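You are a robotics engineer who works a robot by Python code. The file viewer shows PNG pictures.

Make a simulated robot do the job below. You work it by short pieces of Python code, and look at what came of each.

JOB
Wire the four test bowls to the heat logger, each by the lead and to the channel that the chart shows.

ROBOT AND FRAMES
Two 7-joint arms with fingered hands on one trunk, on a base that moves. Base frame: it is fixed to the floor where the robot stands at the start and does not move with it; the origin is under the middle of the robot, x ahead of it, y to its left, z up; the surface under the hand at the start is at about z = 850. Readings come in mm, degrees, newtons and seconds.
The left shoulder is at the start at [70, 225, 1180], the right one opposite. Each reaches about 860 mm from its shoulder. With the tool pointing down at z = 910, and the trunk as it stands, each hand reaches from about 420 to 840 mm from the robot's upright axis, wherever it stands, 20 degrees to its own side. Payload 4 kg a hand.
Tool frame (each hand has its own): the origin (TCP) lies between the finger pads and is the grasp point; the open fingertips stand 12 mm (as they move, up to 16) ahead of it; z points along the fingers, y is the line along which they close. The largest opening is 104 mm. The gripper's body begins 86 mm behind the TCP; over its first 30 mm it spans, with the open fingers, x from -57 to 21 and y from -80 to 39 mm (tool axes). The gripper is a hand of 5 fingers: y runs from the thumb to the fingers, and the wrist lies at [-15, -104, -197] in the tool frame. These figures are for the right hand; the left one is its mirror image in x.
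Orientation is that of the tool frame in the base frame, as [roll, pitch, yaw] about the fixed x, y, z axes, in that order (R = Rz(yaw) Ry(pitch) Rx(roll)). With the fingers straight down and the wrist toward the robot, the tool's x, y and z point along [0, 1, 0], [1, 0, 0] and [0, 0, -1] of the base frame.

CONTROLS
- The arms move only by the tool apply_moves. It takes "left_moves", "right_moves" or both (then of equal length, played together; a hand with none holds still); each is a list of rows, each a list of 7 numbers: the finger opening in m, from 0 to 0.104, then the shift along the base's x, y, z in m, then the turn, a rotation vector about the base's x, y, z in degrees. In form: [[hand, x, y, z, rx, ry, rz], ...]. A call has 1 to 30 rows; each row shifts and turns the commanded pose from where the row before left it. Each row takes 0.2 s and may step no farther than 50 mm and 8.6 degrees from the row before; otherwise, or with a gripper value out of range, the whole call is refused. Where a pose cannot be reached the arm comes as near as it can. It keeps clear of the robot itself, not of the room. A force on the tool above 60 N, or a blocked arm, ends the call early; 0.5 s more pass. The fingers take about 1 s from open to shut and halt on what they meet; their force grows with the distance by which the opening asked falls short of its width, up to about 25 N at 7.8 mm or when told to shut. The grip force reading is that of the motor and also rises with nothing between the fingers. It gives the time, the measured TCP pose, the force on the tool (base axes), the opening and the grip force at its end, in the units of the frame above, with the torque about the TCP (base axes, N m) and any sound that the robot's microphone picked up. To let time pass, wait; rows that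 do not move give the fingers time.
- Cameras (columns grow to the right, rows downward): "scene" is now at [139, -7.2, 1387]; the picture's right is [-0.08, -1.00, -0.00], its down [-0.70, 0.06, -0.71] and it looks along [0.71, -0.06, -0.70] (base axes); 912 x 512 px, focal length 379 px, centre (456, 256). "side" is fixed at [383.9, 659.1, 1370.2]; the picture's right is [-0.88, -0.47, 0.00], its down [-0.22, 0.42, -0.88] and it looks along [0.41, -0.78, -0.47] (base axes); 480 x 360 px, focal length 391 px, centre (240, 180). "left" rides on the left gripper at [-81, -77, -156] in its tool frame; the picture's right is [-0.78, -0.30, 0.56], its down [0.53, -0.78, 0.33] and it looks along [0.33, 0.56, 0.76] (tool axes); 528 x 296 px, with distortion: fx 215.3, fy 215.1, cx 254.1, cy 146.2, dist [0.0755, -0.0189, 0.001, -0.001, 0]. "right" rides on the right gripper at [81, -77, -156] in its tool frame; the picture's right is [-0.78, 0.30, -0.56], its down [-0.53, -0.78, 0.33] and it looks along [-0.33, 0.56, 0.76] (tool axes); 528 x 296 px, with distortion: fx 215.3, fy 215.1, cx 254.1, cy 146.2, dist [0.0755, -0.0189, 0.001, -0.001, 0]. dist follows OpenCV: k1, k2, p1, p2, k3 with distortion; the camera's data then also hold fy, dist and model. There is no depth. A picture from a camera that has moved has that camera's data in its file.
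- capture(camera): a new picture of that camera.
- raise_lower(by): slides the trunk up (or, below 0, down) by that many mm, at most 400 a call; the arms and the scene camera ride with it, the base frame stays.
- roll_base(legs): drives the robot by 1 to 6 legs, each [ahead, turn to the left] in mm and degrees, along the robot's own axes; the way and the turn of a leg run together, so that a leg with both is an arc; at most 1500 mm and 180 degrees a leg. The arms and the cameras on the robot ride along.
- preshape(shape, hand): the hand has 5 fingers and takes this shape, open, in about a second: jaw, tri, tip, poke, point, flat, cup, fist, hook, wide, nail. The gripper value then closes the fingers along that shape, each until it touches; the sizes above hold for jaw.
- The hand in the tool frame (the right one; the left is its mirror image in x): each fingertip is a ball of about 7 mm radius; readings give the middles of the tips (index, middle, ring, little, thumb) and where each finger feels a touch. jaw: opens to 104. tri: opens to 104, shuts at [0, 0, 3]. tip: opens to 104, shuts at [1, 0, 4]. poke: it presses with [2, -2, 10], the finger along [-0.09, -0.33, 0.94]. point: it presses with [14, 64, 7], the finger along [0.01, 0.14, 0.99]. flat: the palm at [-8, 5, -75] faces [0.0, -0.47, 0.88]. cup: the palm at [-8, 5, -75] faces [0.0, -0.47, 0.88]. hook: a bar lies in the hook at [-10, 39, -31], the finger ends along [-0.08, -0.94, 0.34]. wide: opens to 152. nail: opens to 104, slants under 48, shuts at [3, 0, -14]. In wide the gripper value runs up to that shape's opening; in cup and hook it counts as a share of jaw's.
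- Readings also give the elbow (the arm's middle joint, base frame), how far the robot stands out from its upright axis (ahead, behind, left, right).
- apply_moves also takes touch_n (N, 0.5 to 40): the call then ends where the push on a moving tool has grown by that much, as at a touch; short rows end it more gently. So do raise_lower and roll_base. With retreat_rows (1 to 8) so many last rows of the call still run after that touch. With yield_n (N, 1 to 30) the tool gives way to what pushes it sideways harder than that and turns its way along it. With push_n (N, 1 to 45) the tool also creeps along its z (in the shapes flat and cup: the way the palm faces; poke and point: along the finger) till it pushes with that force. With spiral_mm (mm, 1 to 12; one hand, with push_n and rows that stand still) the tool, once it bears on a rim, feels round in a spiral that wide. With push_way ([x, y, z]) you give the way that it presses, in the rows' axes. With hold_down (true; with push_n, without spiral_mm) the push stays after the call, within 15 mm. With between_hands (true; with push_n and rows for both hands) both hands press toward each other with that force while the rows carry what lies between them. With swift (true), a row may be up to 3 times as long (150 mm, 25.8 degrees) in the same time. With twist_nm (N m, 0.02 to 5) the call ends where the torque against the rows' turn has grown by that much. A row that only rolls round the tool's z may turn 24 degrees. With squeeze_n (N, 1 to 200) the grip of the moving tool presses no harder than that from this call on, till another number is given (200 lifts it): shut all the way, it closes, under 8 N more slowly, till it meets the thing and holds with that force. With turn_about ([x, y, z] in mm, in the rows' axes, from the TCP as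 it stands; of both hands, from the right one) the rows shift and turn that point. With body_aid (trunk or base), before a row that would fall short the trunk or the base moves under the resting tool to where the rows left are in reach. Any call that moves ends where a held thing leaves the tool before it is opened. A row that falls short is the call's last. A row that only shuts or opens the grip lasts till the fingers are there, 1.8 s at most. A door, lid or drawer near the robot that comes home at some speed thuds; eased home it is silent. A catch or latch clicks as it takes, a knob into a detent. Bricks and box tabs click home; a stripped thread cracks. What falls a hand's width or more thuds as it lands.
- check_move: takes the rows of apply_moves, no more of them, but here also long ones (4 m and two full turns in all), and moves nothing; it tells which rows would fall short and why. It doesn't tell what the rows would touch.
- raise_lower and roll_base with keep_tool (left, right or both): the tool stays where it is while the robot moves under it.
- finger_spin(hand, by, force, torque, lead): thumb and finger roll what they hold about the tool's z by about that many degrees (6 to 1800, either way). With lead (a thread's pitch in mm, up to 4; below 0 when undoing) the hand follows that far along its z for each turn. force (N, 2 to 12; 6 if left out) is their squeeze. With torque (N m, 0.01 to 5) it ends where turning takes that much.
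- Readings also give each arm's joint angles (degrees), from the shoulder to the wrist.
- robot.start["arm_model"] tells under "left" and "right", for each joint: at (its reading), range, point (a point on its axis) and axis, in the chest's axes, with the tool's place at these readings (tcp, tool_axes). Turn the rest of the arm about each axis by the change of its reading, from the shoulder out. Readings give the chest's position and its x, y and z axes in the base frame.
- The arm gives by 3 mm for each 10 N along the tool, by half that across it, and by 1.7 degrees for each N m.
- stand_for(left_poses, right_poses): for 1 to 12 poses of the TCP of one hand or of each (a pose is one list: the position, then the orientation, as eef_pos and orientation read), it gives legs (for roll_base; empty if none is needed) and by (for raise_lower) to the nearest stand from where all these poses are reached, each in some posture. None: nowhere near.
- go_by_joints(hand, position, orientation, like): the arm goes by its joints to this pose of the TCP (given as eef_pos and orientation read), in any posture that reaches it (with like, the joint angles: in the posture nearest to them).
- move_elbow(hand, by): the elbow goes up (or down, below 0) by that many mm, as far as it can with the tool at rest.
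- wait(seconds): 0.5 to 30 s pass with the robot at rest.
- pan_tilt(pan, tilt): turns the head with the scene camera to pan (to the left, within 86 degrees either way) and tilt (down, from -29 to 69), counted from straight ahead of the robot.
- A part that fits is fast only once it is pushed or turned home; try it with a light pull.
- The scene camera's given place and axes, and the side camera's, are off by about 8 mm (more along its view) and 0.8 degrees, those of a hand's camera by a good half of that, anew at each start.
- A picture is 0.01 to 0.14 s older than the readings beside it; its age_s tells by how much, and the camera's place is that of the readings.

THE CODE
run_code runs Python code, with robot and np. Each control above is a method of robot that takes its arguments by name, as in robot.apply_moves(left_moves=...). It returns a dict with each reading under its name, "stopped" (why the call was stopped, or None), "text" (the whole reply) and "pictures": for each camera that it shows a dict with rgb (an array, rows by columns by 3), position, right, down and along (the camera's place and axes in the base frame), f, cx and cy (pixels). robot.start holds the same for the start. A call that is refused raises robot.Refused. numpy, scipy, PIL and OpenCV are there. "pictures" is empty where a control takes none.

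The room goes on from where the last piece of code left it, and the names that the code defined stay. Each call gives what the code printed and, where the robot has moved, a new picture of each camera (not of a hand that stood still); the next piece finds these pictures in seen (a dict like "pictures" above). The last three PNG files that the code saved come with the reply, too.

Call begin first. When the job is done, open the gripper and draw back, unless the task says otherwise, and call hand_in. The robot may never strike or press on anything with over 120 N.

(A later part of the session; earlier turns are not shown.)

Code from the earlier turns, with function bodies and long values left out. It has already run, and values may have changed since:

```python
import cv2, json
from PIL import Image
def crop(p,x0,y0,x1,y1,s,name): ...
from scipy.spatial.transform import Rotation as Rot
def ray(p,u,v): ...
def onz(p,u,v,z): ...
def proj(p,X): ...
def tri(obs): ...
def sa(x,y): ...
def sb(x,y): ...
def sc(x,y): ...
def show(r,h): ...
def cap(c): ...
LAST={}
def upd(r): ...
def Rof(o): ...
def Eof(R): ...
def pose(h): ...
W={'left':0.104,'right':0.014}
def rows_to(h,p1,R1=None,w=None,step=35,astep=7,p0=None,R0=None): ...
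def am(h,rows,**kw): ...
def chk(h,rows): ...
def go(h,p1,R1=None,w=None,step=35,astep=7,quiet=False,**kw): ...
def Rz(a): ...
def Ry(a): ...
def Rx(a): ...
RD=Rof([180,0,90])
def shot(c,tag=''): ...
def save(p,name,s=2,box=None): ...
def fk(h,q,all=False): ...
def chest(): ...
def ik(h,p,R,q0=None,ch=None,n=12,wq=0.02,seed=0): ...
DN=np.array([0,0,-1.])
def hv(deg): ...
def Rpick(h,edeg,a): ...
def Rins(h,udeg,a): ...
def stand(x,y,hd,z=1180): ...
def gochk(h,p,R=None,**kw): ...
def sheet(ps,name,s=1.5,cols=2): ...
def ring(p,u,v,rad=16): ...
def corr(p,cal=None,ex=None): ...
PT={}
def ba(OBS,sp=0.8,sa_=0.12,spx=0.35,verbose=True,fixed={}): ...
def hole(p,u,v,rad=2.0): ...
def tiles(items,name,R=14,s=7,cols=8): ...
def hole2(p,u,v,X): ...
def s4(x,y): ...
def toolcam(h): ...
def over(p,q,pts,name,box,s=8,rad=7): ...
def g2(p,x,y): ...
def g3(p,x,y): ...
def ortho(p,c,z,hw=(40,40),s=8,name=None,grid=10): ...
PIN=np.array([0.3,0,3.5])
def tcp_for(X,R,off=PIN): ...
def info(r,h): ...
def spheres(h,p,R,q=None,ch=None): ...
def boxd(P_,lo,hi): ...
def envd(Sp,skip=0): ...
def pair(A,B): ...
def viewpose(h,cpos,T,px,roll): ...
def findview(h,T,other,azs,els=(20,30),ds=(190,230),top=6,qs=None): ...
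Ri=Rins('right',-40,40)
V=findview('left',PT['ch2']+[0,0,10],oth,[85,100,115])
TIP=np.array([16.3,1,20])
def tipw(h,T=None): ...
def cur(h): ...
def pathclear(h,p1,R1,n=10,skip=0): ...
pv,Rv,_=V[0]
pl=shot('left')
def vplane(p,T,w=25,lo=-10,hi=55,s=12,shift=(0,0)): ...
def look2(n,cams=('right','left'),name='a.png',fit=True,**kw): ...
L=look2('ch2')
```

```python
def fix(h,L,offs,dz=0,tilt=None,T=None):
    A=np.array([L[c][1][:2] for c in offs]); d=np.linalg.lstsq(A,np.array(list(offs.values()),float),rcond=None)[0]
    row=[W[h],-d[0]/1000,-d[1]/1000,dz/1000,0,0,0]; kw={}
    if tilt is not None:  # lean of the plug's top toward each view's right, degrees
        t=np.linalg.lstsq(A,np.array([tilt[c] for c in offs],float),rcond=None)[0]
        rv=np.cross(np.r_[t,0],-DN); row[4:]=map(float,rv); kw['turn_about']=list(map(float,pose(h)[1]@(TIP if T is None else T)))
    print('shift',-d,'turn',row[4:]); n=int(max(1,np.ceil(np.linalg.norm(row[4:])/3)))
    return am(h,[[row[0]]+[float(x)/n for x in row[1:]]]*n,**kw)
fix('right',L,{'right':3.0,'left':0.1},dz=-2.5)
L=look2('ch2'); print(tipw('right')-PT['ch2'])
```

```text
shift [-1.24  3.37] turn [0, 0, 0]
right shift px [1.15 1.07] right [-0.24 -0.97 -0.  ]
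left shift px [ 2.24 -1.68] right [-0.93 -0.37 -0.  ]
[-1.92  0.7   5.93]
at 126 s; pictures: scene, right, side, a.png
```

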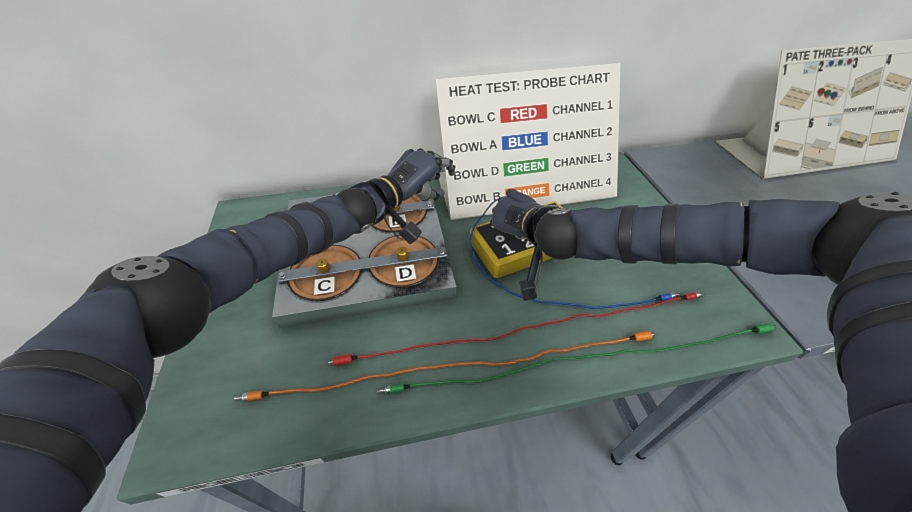

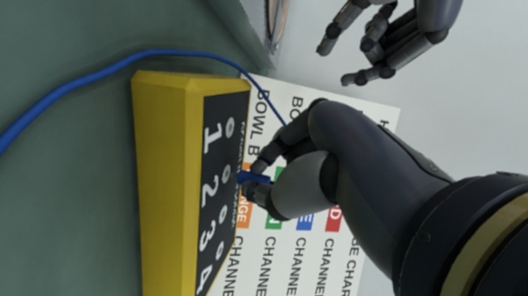

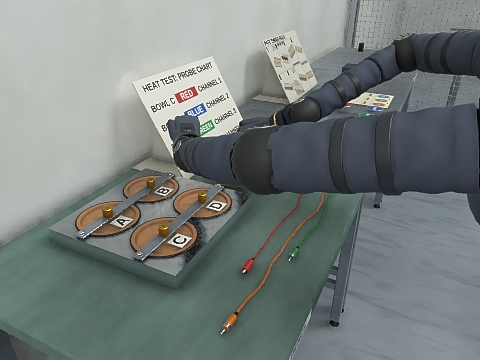

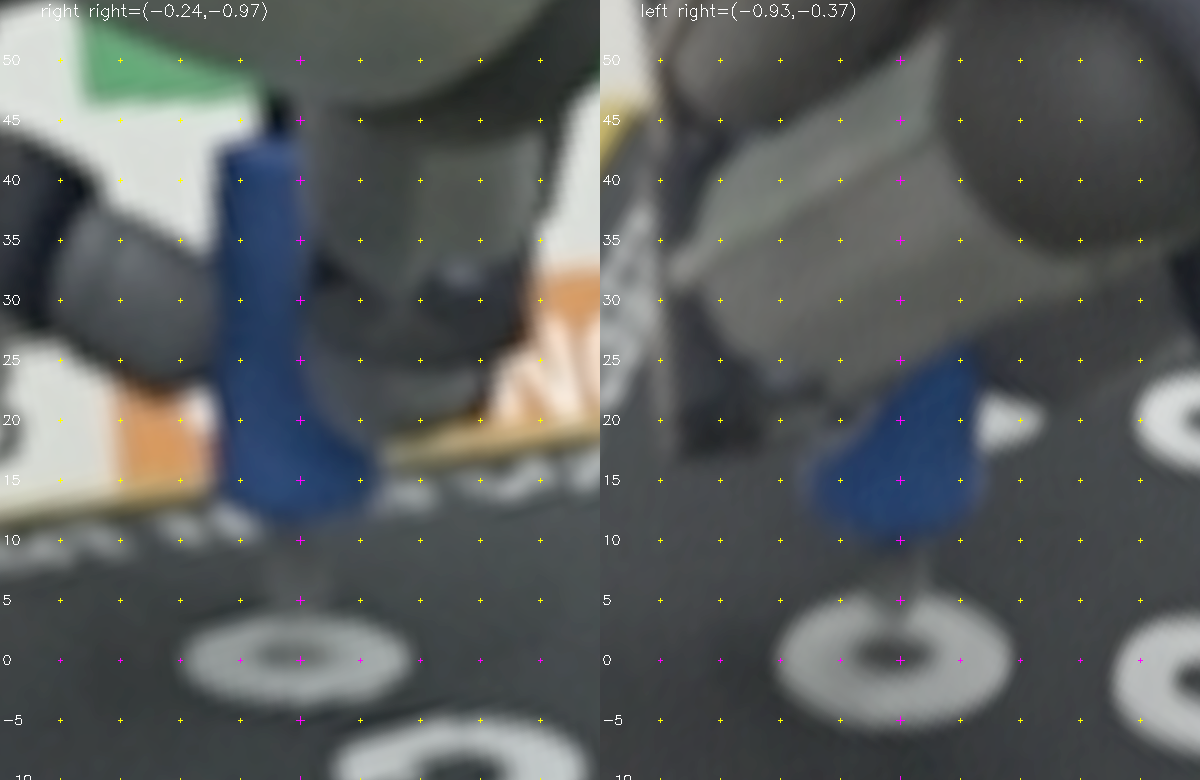

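```python
def down(h,mm,tn,step=1.0,ref=None):
    n=int(np.ceil(mm/step)); r=am(h,[[W[h],0,0,-mm/n/1000,0,0,0]]*n,touch_n=tn)
    snd=[l for l in r['text'].split('\n') if 'sound' in l.lower() or 'click' in l.lower() or 'heard' in l.lower()]
    r2=upd(robot.wait(seconds=0.5))
    print('tip',tipw(h)-(0 if ref is None else PT[ref]),'F',r2.get(h+'_mean force'),'M',r2[h+'_moment'],'w',r2[h+'_gripper_width'],r2[h+'_grasp_force'],'touch',r2.get(h+'_touch'),snd)
    return r
r=down('right',12,4,ref='ch2')
L=look2('ch2',fit=False)
```

```text
STOP stopped in row 10 (right hand): the force on the tool changed by as much as was asked; the commanded pose now lies on the row's line, as far along as the tool got
tip [-2.04  3.78 -0.87] F [0.78, 1.12, 1.86] M [0.03, -0.02, 0.01] w 10.1 20.1 touch [[-0.1, 8.0, 3.8], None, None, None, [-1.0, -4.9, 2.9]] []
right shift px [0. 0.] right [-0.24 -0.97 -0.  ]
left shift px [0. 0.] right [-0.93 -0.37 -0.  ]
at 129 s; pictures: scene, right, side, a.png
```

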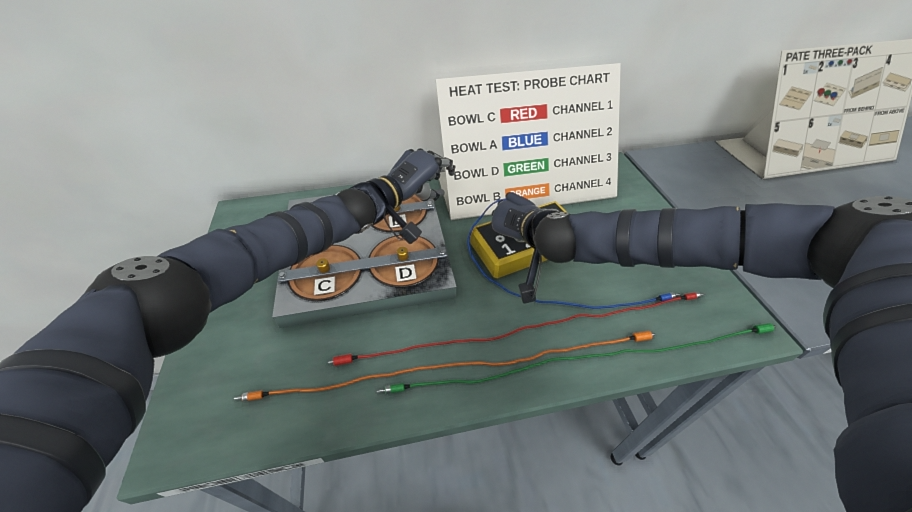

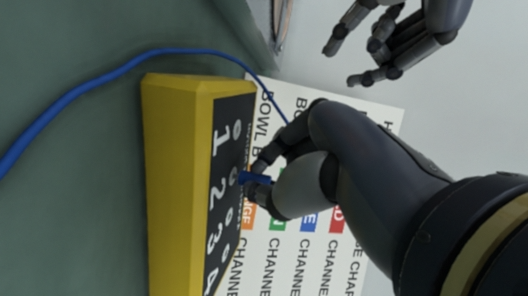

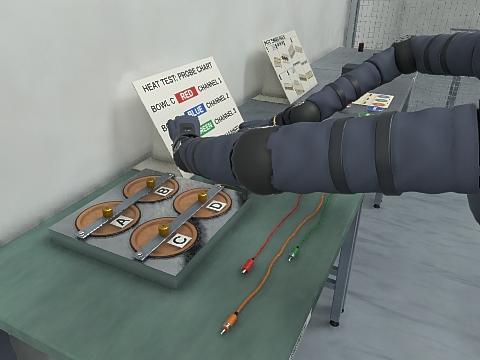

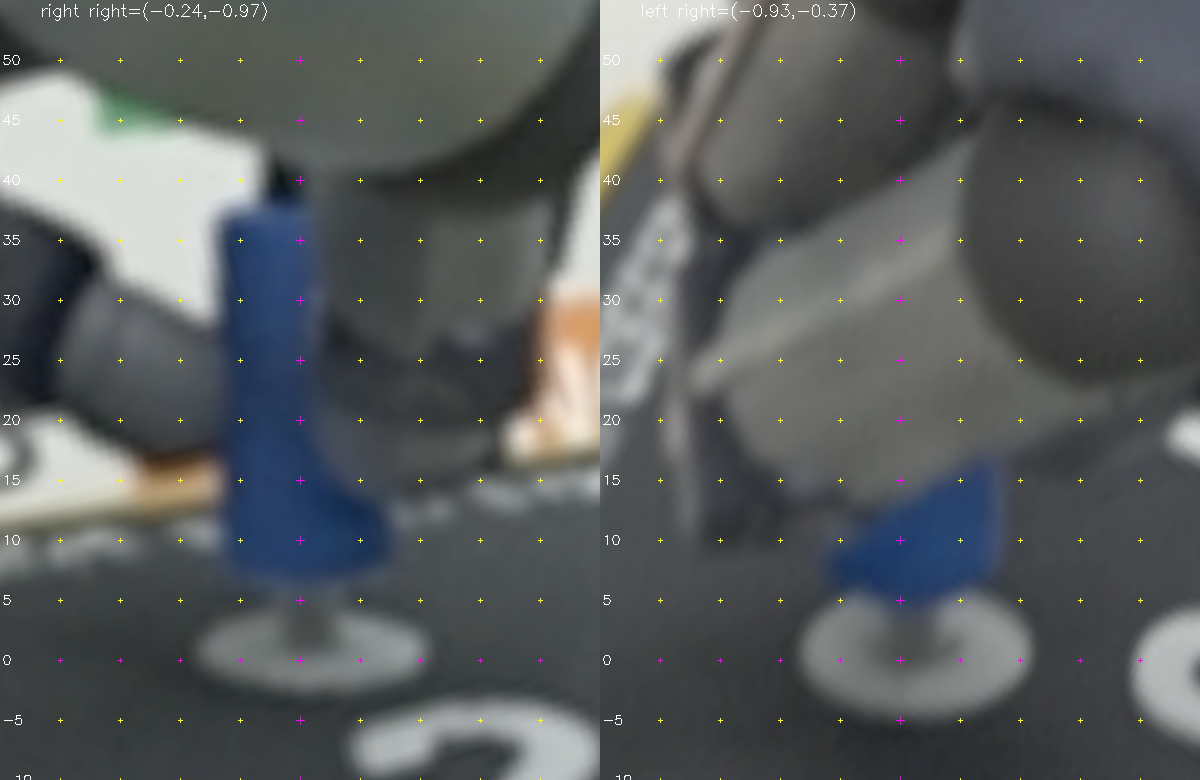

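```python
for i in range(6):
    r=down('right',1.5,12,step=0.5,ref='ch2')
    if r['stopped'] or LAST['right_mean force'][2]>12: break
print(r['text'][-400:])
L=look2('ch2',fit=False)
```

```text
tip [-2.08  3.66 -0.94] F [0.04, 1.03, 4.0] M [0.0, -0.03, -0.01] w 10.6 20.0 touch [[-0.9, 8.0, 3.8], None, None, None, [0.1, -4.7, 2.7]] []
tip [-3.38  2.16 -0.44] F [-0.02, 1.73, 5.47] M [-0.01, -0.03, 0.02] w 10.7 20.0 touch [[0.6, 8.2, 3.7], None, None, None, [-0.4, -5.4, 3.0]] []
tip [-2.64  2.41 -2.04] F [0.19, 1.53, 6.16] M [0.02, -0.06, 0.01] w 10.7 20.1 touch [[-0.4, 8.0, 4.1], None, None, None, [-0.9, -5.5, 2.4]] []
tip [-3.41  2.68 -1.43] F [0.25, 1.09, 6.91] M [0.0, -0.05, 0.01] w 10.7 19.9 touch [[0.3, 7.8, 4.6], None, None, None, [-0.9, -5.3, 2.7]] []
tip [-3.41  2.88 -1.83] F [0.04, 1.67, 7.85] M [0.0, -0.06, -0.01] w 10.7 19.8 touch [[0.1, 7.5, 3.3], None, None, None, [-1.8, -4.9, 3.1]] []
tip [-2.52  2.79 -2.42] F [-1.07, 1.16, 9.27] M [0.05, -0.03, 0.0] w 10.6 20.1 touch [[-0.2, 8.7, 3.8], None, None, None, [-1.0, -6.4, 3.6]] []
, 7.8, -42.6, 30.3]
right_elbow: [483.2, -453.7, 1186.2]
right joints allow a turn about the tool's z of: [200.0, -200.0]
trunk travel left (down, up): [-738.0, 202.0]
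robot x, y, heading: [181.9, 2.0, -0.2]
stands out: [787.0, 270.0, 308.0, 527.0]
chest position: [180.3, 1.3, 1244.0]
chest axes: [[1.0, 0.0012, 0.0012], [-0.0012, 1.0, -0.0006], [-0.0012, 0.0006, 1.0]]
head pan, tilt: [-10.0, 48.1]
right shift px [0. 0.] right [-0.25 -0.97 -0.  ]
left shift px [0. 0.] right [-0.93 -0.38 -0.  ]
at 139 s; pictures: scene, right, side, a.png
```

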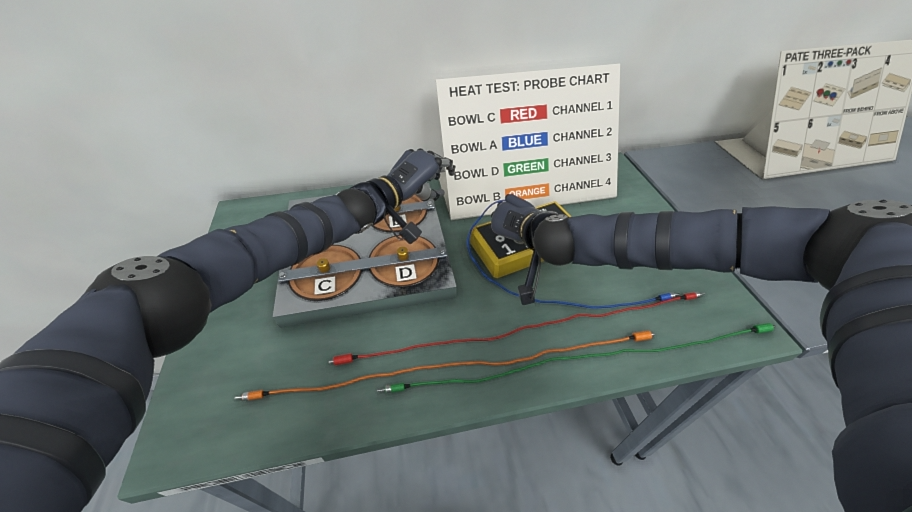

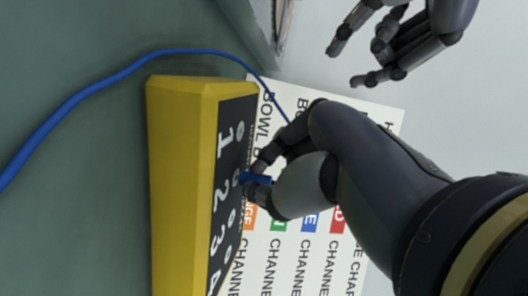

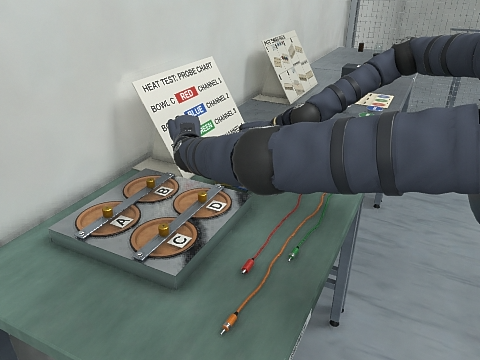

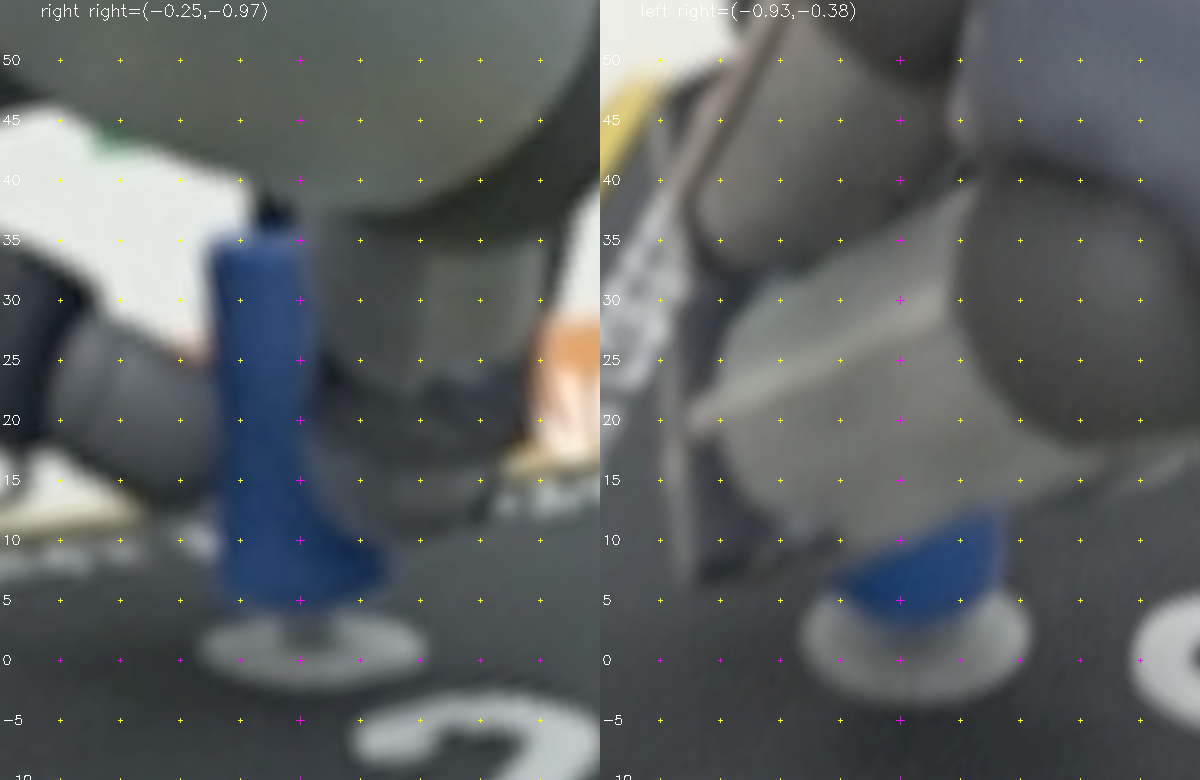

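```python
for i in range(5):
    r=down('right',2.5,12,step=0.8,ref='ch2')
    if r['stopped'] or LAST['right_mean force'][2]>18: break
L=look2('ch2',fit=False)
```

```text
tip [-2.21  2.61 -7.62] F [-0.14, 0.6, 7.93] M [-0.01, -0.04, 0.03] w 10.7 19.9 touch [[-0.2, 6.9, 4.6], None, None, None, [-0.5, -6.0, 2.3]] ['heard: snap']
tip [-1.91  2.58 -8.  ] F [-0.84, 0.49, 11.63] M [-0.01, -0.08, -0.02] w 10.7 20.2 touch [[-0.5, 7.0, 3.4], None, None, None, [-0.2, -5.4, 3.6]] []
tip [ -4.93   5.88 -13.47] F [-5.4, 3.65, 7.69] M [-0.05, 0.0, -0.03] w 8.4 20.0 touch [[-3.2, 6.7, 8.9], None, None, None, [-2.3, -6.4, 8.4]] []
tip [ -4.96   4.59 -13.46] F [-4.71, 3.05, 9.82] M [0.0, -0.07, -0.03] w 8.1 20.0 touch [[-2.1, 7.8, 8.8], None, None, None, [-2.7, -5.6, 8.2]] []
tip [ -4.74   4.69 -13.43] F [-5.24, 1.95, 13.13] M [-0.04, -0.06, -0.05] w 8.1 20.6 touch [[-1.4, 7.1, 9.0], None, None, None, [-3.9, -6.1, 8.7]] []
right shift px [0. 0.] right [-0.26 -0.97 -0.  ]
left shift px [0. 0.] right [-0.93 -0.38 -0.  ]
at 148 s; pictures: scene, right, side, a.png
```

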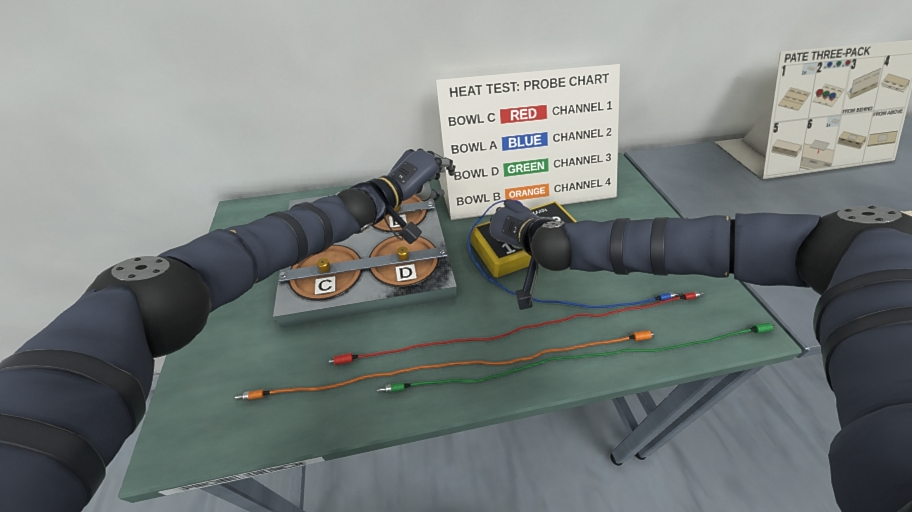

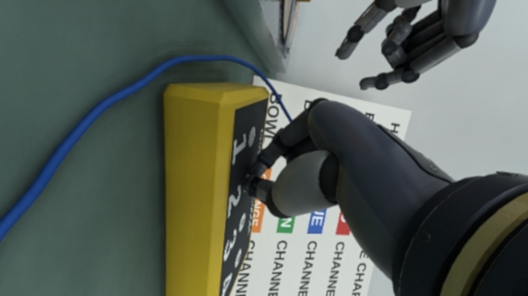

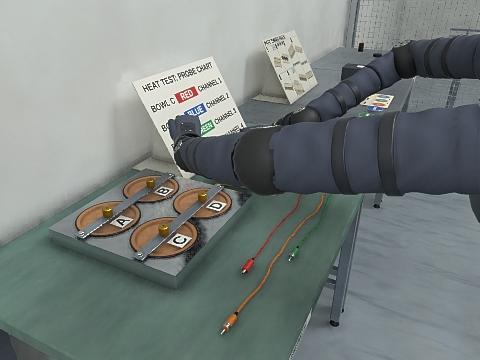

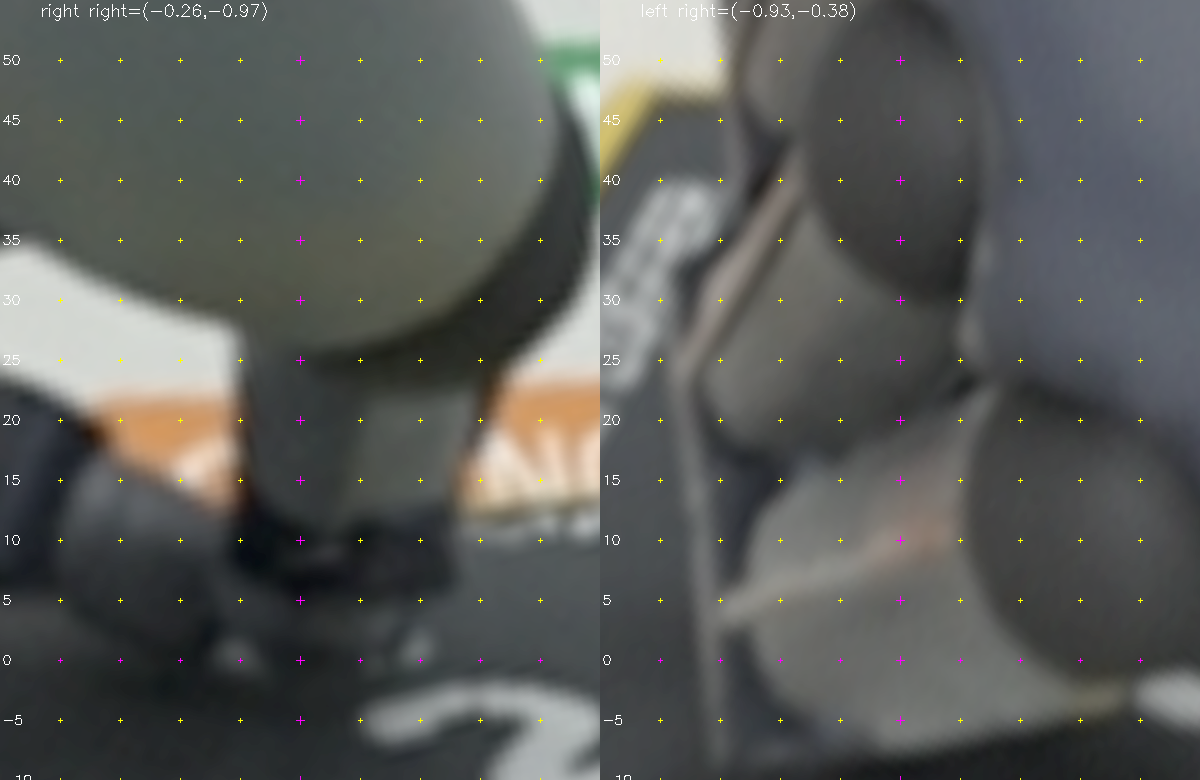

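```python
def heard(r): return [l for l in r['text'].split('\n') if l.startswith('heard')]
def stat(h,tag=''):
    r2=upd(robot.wait(seconds=0.5)); print(tag,'pos',r2[h+'_eef_pos'],'F',r2.get(h+'_mean force'),'w',r2[h+'_gripper_width'],r2[h+'_grasp_force'],'touch',r2.get(h+'_touch'),heard(r2)); return r2
r=am('right',[[0,0,0,0.002,0,0,0]]*3); stat('right',heard(r))
r=am('right',[[0.016,0,0,0.001,0,0,0],[0.022,0,0,0.001,0,0,0],[0.028,0,0,0.001,0,0,0],[0.028,0,0,0.001,0,0,0]]); stat('right',heard(r))
L=look2('ch2',fit=False)
```

```text
[] pos [845.1, -249.3, 910.4] F [-4.18, 2.42, 4.25] w 8.1 19.9 touch [[-2.6, 7.1, 8.9], None, None, None, [-4.5, -4.8, 7.5]] []
[] pos [848.2, -251.7, 912.7] F [-0.16, 0.32, -0.35] w 29.4 0.0 touch None []
right shift px [0. 0.] right [-0.25 -0.97 -0.  ]
left shift px [0. 0.] right [-0.93 -0.37 -0.  ]
at 151 s; pictures: scene, right, side, a.png
```

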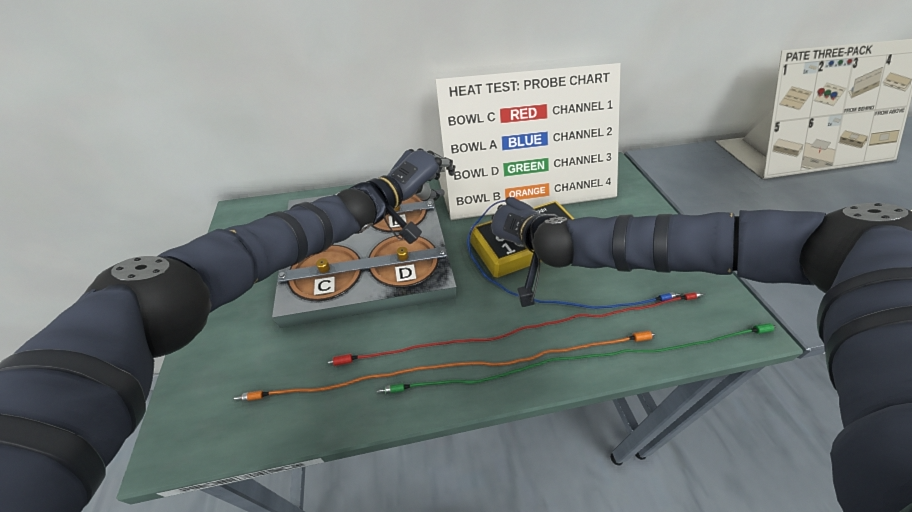

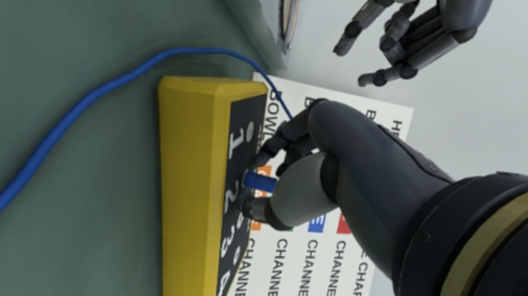

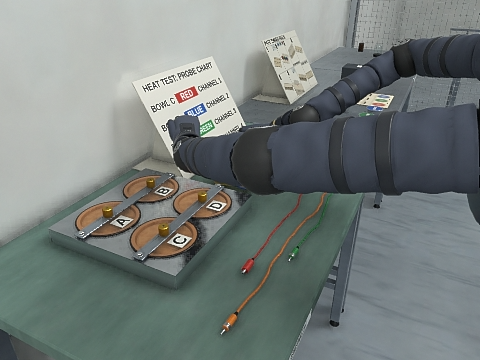

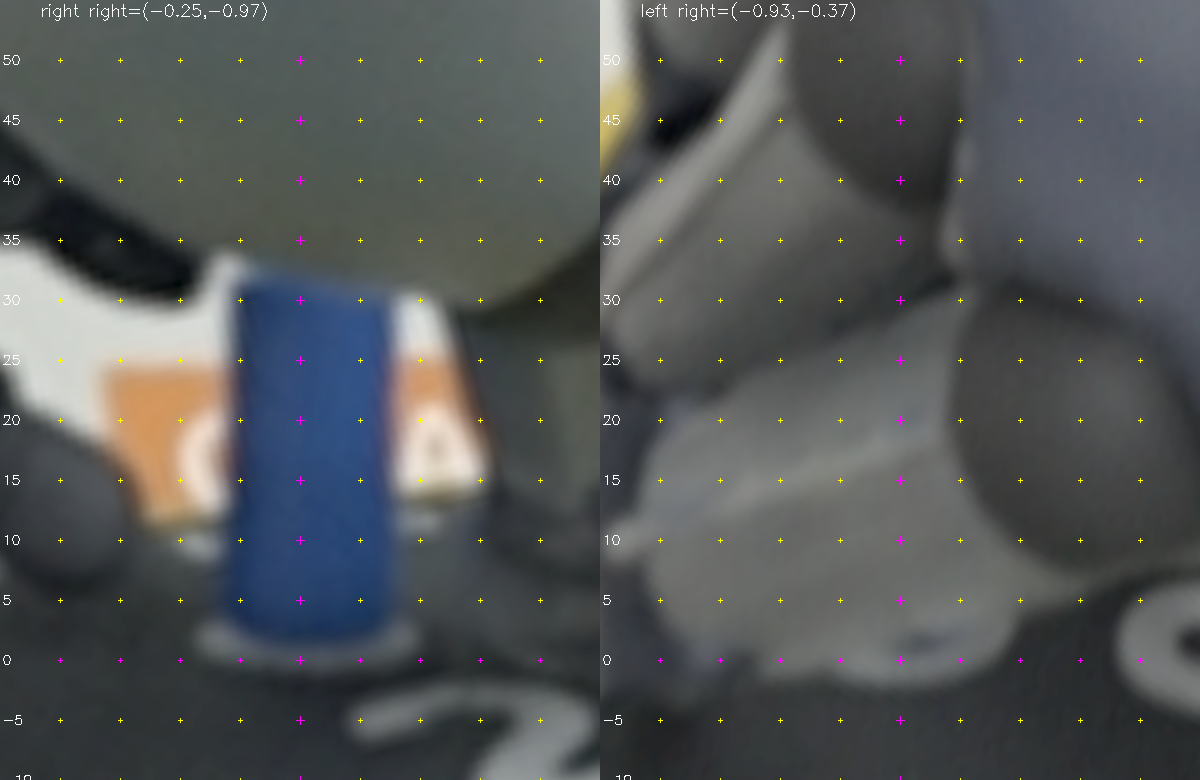

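```python
def retreat(h,udeg,back=50,up=60):
    p,R=pose(h); u=hv(udeg)
    go(h,p-u*back*0.5+[0,0,8],R,step=8,quiet=True); go(h,p-u*back+[0,0,25],R,step=10,quiet=True); go(h,p-u*(back+10)+[0,0,25+up],R,step=20)
retreat('right',-40)
L=look2('ch2',fit=False)
go('left',pv+[-30,130,70],Rv)
```

```text
right at [ 802.9 -211.9  998.2] err 1.6 mm 0.1 deg F [0.3, -0.8, 0.3] w 29.2 J [86.9, 49.1, -105.3, 112.0, 18.6, -56.6, 25.7]
right shift px [0. 0.] right [-0.35 -0.94 -0.  ]
left shift px [0. 0.] right [-0.93 -0.37 -0.  ]
left at [ 905.4  -16.6 1054.8] err 2.7 mm 0.4 deg F [-0.8, -0.3, 0.4] w 31.3 J [80.6, 26.6, -97.5, 70.7, 53.6, 9.3, 27.3]
at 157 s; pictures: scene, right, left, side, a.png
```

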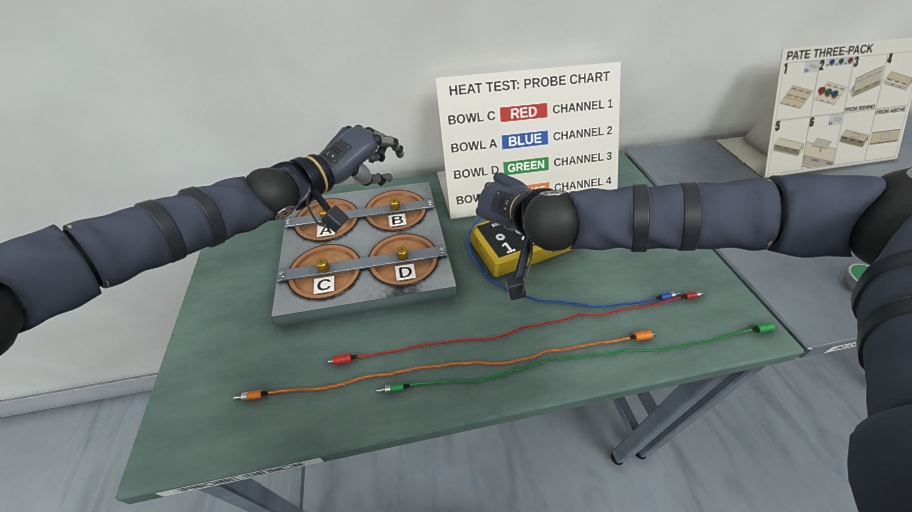

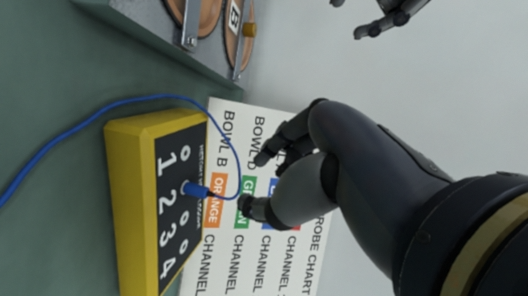

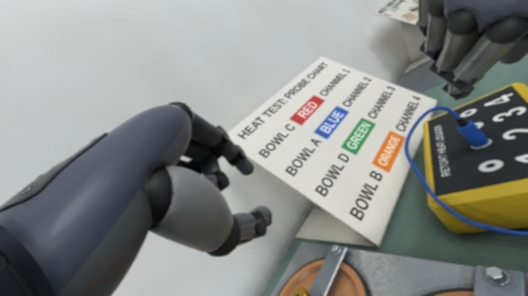

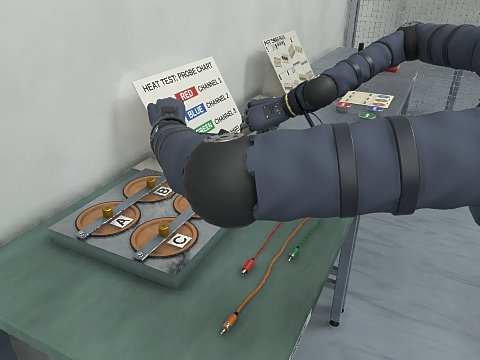

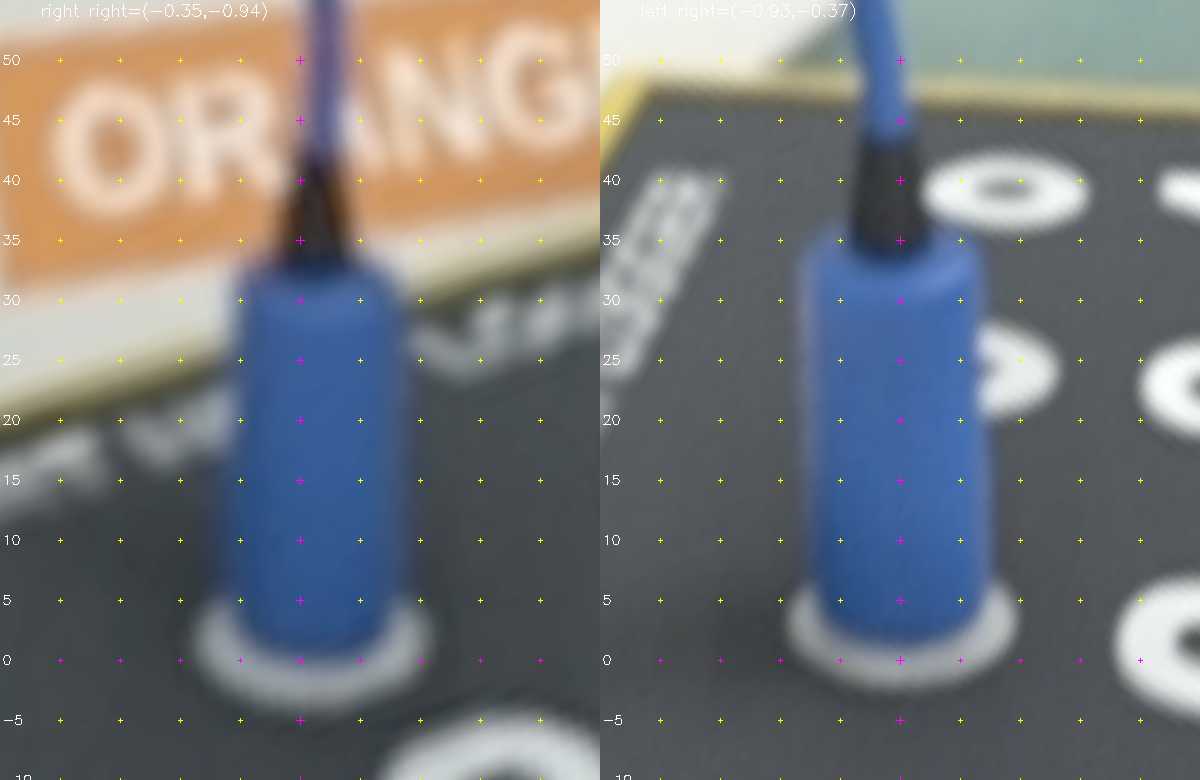

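```python
go('left',[780,200,1110],Rz(-20)@RD)
go('right',[720,-330,1100],RD)
go('left',[700,250,1110],RD)
r=upd(robot.roll_base(legs=[[0,30],[-200,0],[0,-30],[190,0]]))
print(r['stopped'],r['robot x, y, heading'],r['left_eef_pos'],r['right_eef_pos'],r['stands out'])
```

```text
left at [ 782.4  199.7 1107.9] err 3.2 mm 0.2 deg F [-0.4, 0.2, 0.3] w 31.3 J [100.9, 50.9, -93.4, 99.5, 78.7, -61.8, 32.7]
right at [ 720.7 -329.6 1098.8] err 1.4 mm 0.2 deg F [0.1, 0.8, 0.9] w 29.2 J [95.8, 72.1, -87.5, 113.2, 69.3, -69.1, 44.7]
left at [ 697.4  250.4 1109.8] err 2.6 mm 0.3 deg F [1.1, -0.2, 0.4] w 31.3 J [103.2, 64.2, -93.3, 120.8, 68.1, -74.3, 60.0]
None [190.9, -100.7, -1.2] [716.0, 139.5, 1108.5] [730.9, -441.1, 1097.5] [588.0, 270.0, 580.0, 601.0]
at 170 s; pictures: scene, right, left, side
```

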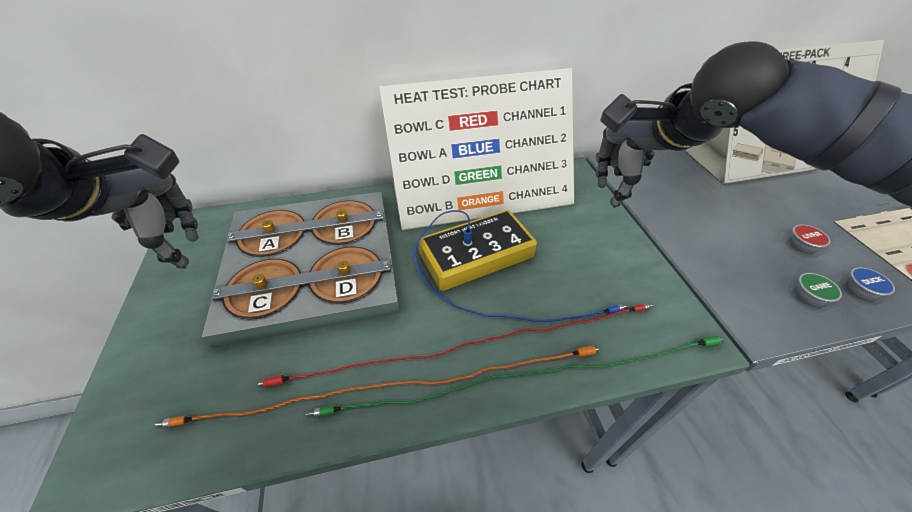

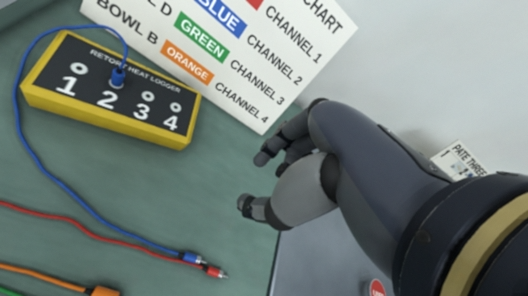

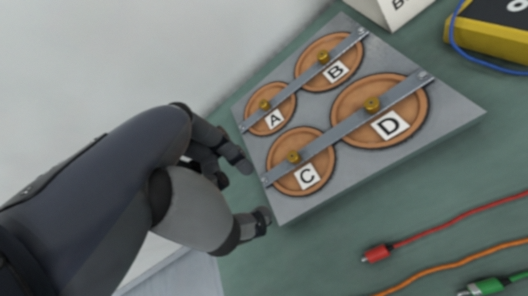

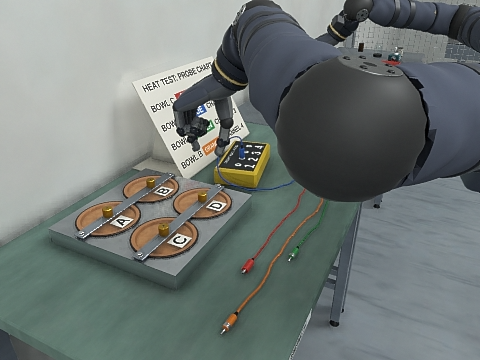

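```python
def mapcheck(cams=('scene','left','right'),names=None):
    obs=[]
    for c in cams:
        p=shot(c,'chk'); H,Wd=p['rgb'].shape[:2]
        for n in (names or PT):
            if ((PT[n]-p['position'])@p['along'])<50: continue
            uv=proj(corr(p),PT[n])[0]
            if not(12<uv[0]<Wd-12 and 12<uv[1]<H-12): continue
            try: m=np.array(ring(p,*uv,rad=12)[:2]) if n.startswith('ch') else np.array(hole2(p,*uv,PT[n]))
            except Exception: continue
            print(c,n,'px',m-uv,'mm',onz(corr(p),*m,PT[n][2])-PT[n]); obs.append((p,n,*m))
    return obs
ob=mapcheck(); tiles(ob,'b.png',s=5)
go('right',[700,-560,960],RD); go('right',[710,-580,915],RD); upd(robot.wait(seconds=0.5))
p=shot('right'); ortho(p,(668,-510),856,(35,80),name='a.png')
```

```text
scene ch1 px [-0.13 -0.52] mm [ 1.47 -0.01  0.  ]
scene ch2 px [-0.34  1.04] mm [-2.74  1.33  0.  ]
scene ch3 px [-0.15 -0.26] mm [0.81 0.12 0.  ]
scene ch4 px [-0.1 -0.3] mm [ 0.91 -0.06  0.  ]
scene A px [0.22 0.47] mm [-1.59 -0.64  0.  ]
scene B px [-0.14  0.05] mm [-0.09  0.29  0.  ]
scene C px [-0.04  0.09] mm [-0.21  0.04  0.  ]
scene D px [-0.17  0.01] mm [0.05 0.32 0.  ]
left A px [ 0.13 -0.25] mm [ 0.36 -0.52  0.  ]
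left B px [ 0.32 -0.15] mm [-0.23 -0.58  0.  ]
left C px [ 0.24 -0.31] mm [ 0.26 -0.66  0.  ]
left D px [ 0.43 -0.15] mm [-0.2  -0.57  0.  ]
right ch1 px [0.52 0.04] mm [ 0.39 -0.42  0.  ]
right ch2 px [-1.14  2.1 ] mm [-4.35 -0.94  0.  ]
right ch3 px [0.28 0.08] mm [ 0.17 -0.39  0.  ]
right ch4 px [0.28 0.04] mm [ 0.27 -0.42  0.  ]
right C px [-1.68 -7.11] mm [  114.75 -1101.33    -0.  ]
right at [ 696.9 -560.1  961.4] err 3.4 mm 0.3 deg F [0.4, 0.0, 0.2] w 29.2 J [79.3, 85.0, -94.0, 104.6, 68.4, -41.9, 28.3]
right at [ 709.2 -580.8  914.4] err 1.3 mm 0.3 deg F [0.4, 0.1, 0.1] w 29.2 J [74.5, 81.5, -96.0, 96.8, 67.7, -34.3, 27.0]
at 173 s; pictures: scene, right, side, b.png, a.png
```

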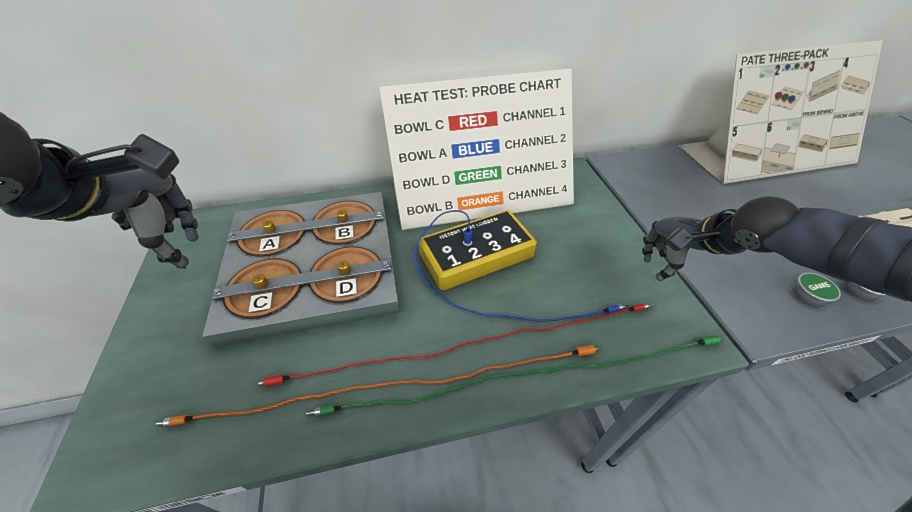

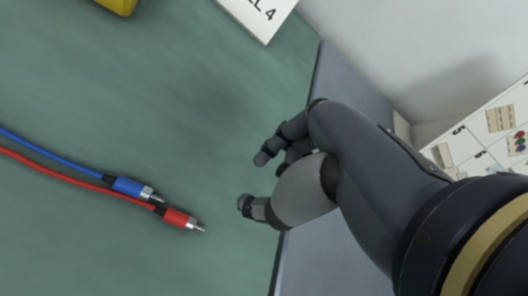

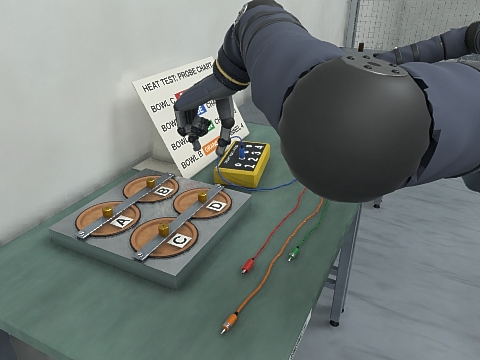

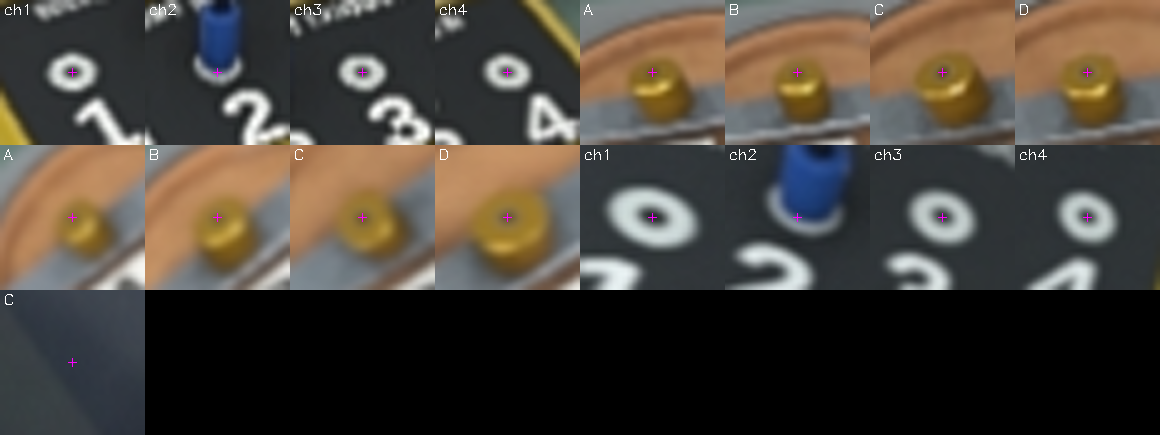

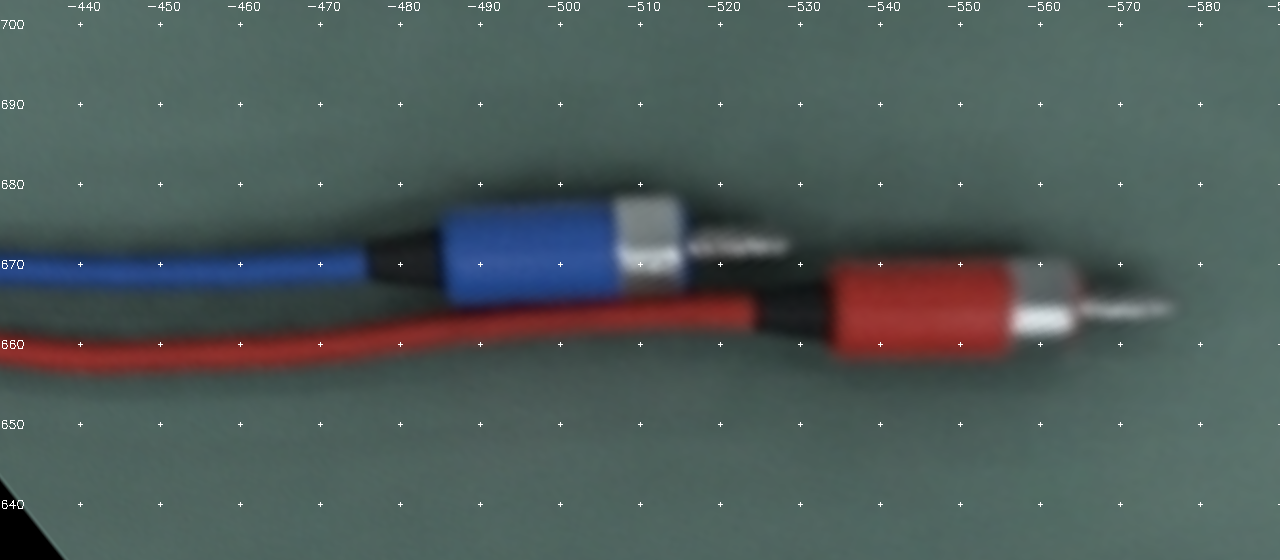

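```python
def pinw(h):
    p,R=pose(h); return p+R@PIN
def descend(h,w,dist=28):
    r=am(h,[[w,0,0,-0.005,0,0,0]]*int((dist-16)/5)+[[w,0,0,-0.002,0,0,0]]*11,touch_n=2.5)
    print('pinch at',pinw(h),'touch',r.get(h+'_touch'),'F',r[h+'_ft_force']); return r
def grip(h,sq=20,pre=(0.020,0.016)):
    r=am(h,[[w,0,0,0,0,0,0] for w in pre]+[[0.0,0,0,0,0,0,0]]*2,squeeze_n=min(sq,12))
    if sq>12: r=am(h,[[0.0,0,0,0,0,0,0]]*4,squeeze_n=sq)
    print('w',r[h+'_gripper_width'],r[h+'_grasp_force'],'touch',r.get(h+'_touch'),'F',r[h+'_ft_force'],heard(r)); return r
R_=Rz(2)@RD
go('right',tcp_for([664.5,-550,900],R_),R_,w=0.028)
go('right',tcp_for([664.5,-550,880],R_),R_,step=10)
descend('right',0.028,24)
p=shot('right'); save(p,'a.png',6,(190,110,350,250))
```

```text
right at [ 665.  -549.6  902.9] err 1.0 mm 0.1 deg F [0.5, -0.6, 0.8] w 29.2 J [71.0, 86.3, -96.7, 107.5, 58.1, -32.8, 35.8]
right at [ 665.4 -549.6  883.7] err 1.1 mm 0.2 deg F [0.0, 0.0, 0.1] w 29.2 J [69.0, 85.1, -97.6, 105.9, 55.3, -30.3, 38.1]
STOP stopped in row 12 (right hand): the force on the tool changed by as much as was asked; the commanded pose now lies on the row's line, as far along as the tool got
pinch at [ 665.98 -548.09  858.9 ] touch [[2.7, 23.3, 12.2], None, None, None, None] F [0.4, 0.3, 0.8]
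at 177 s; pictures: scene, right, side, a.png
```

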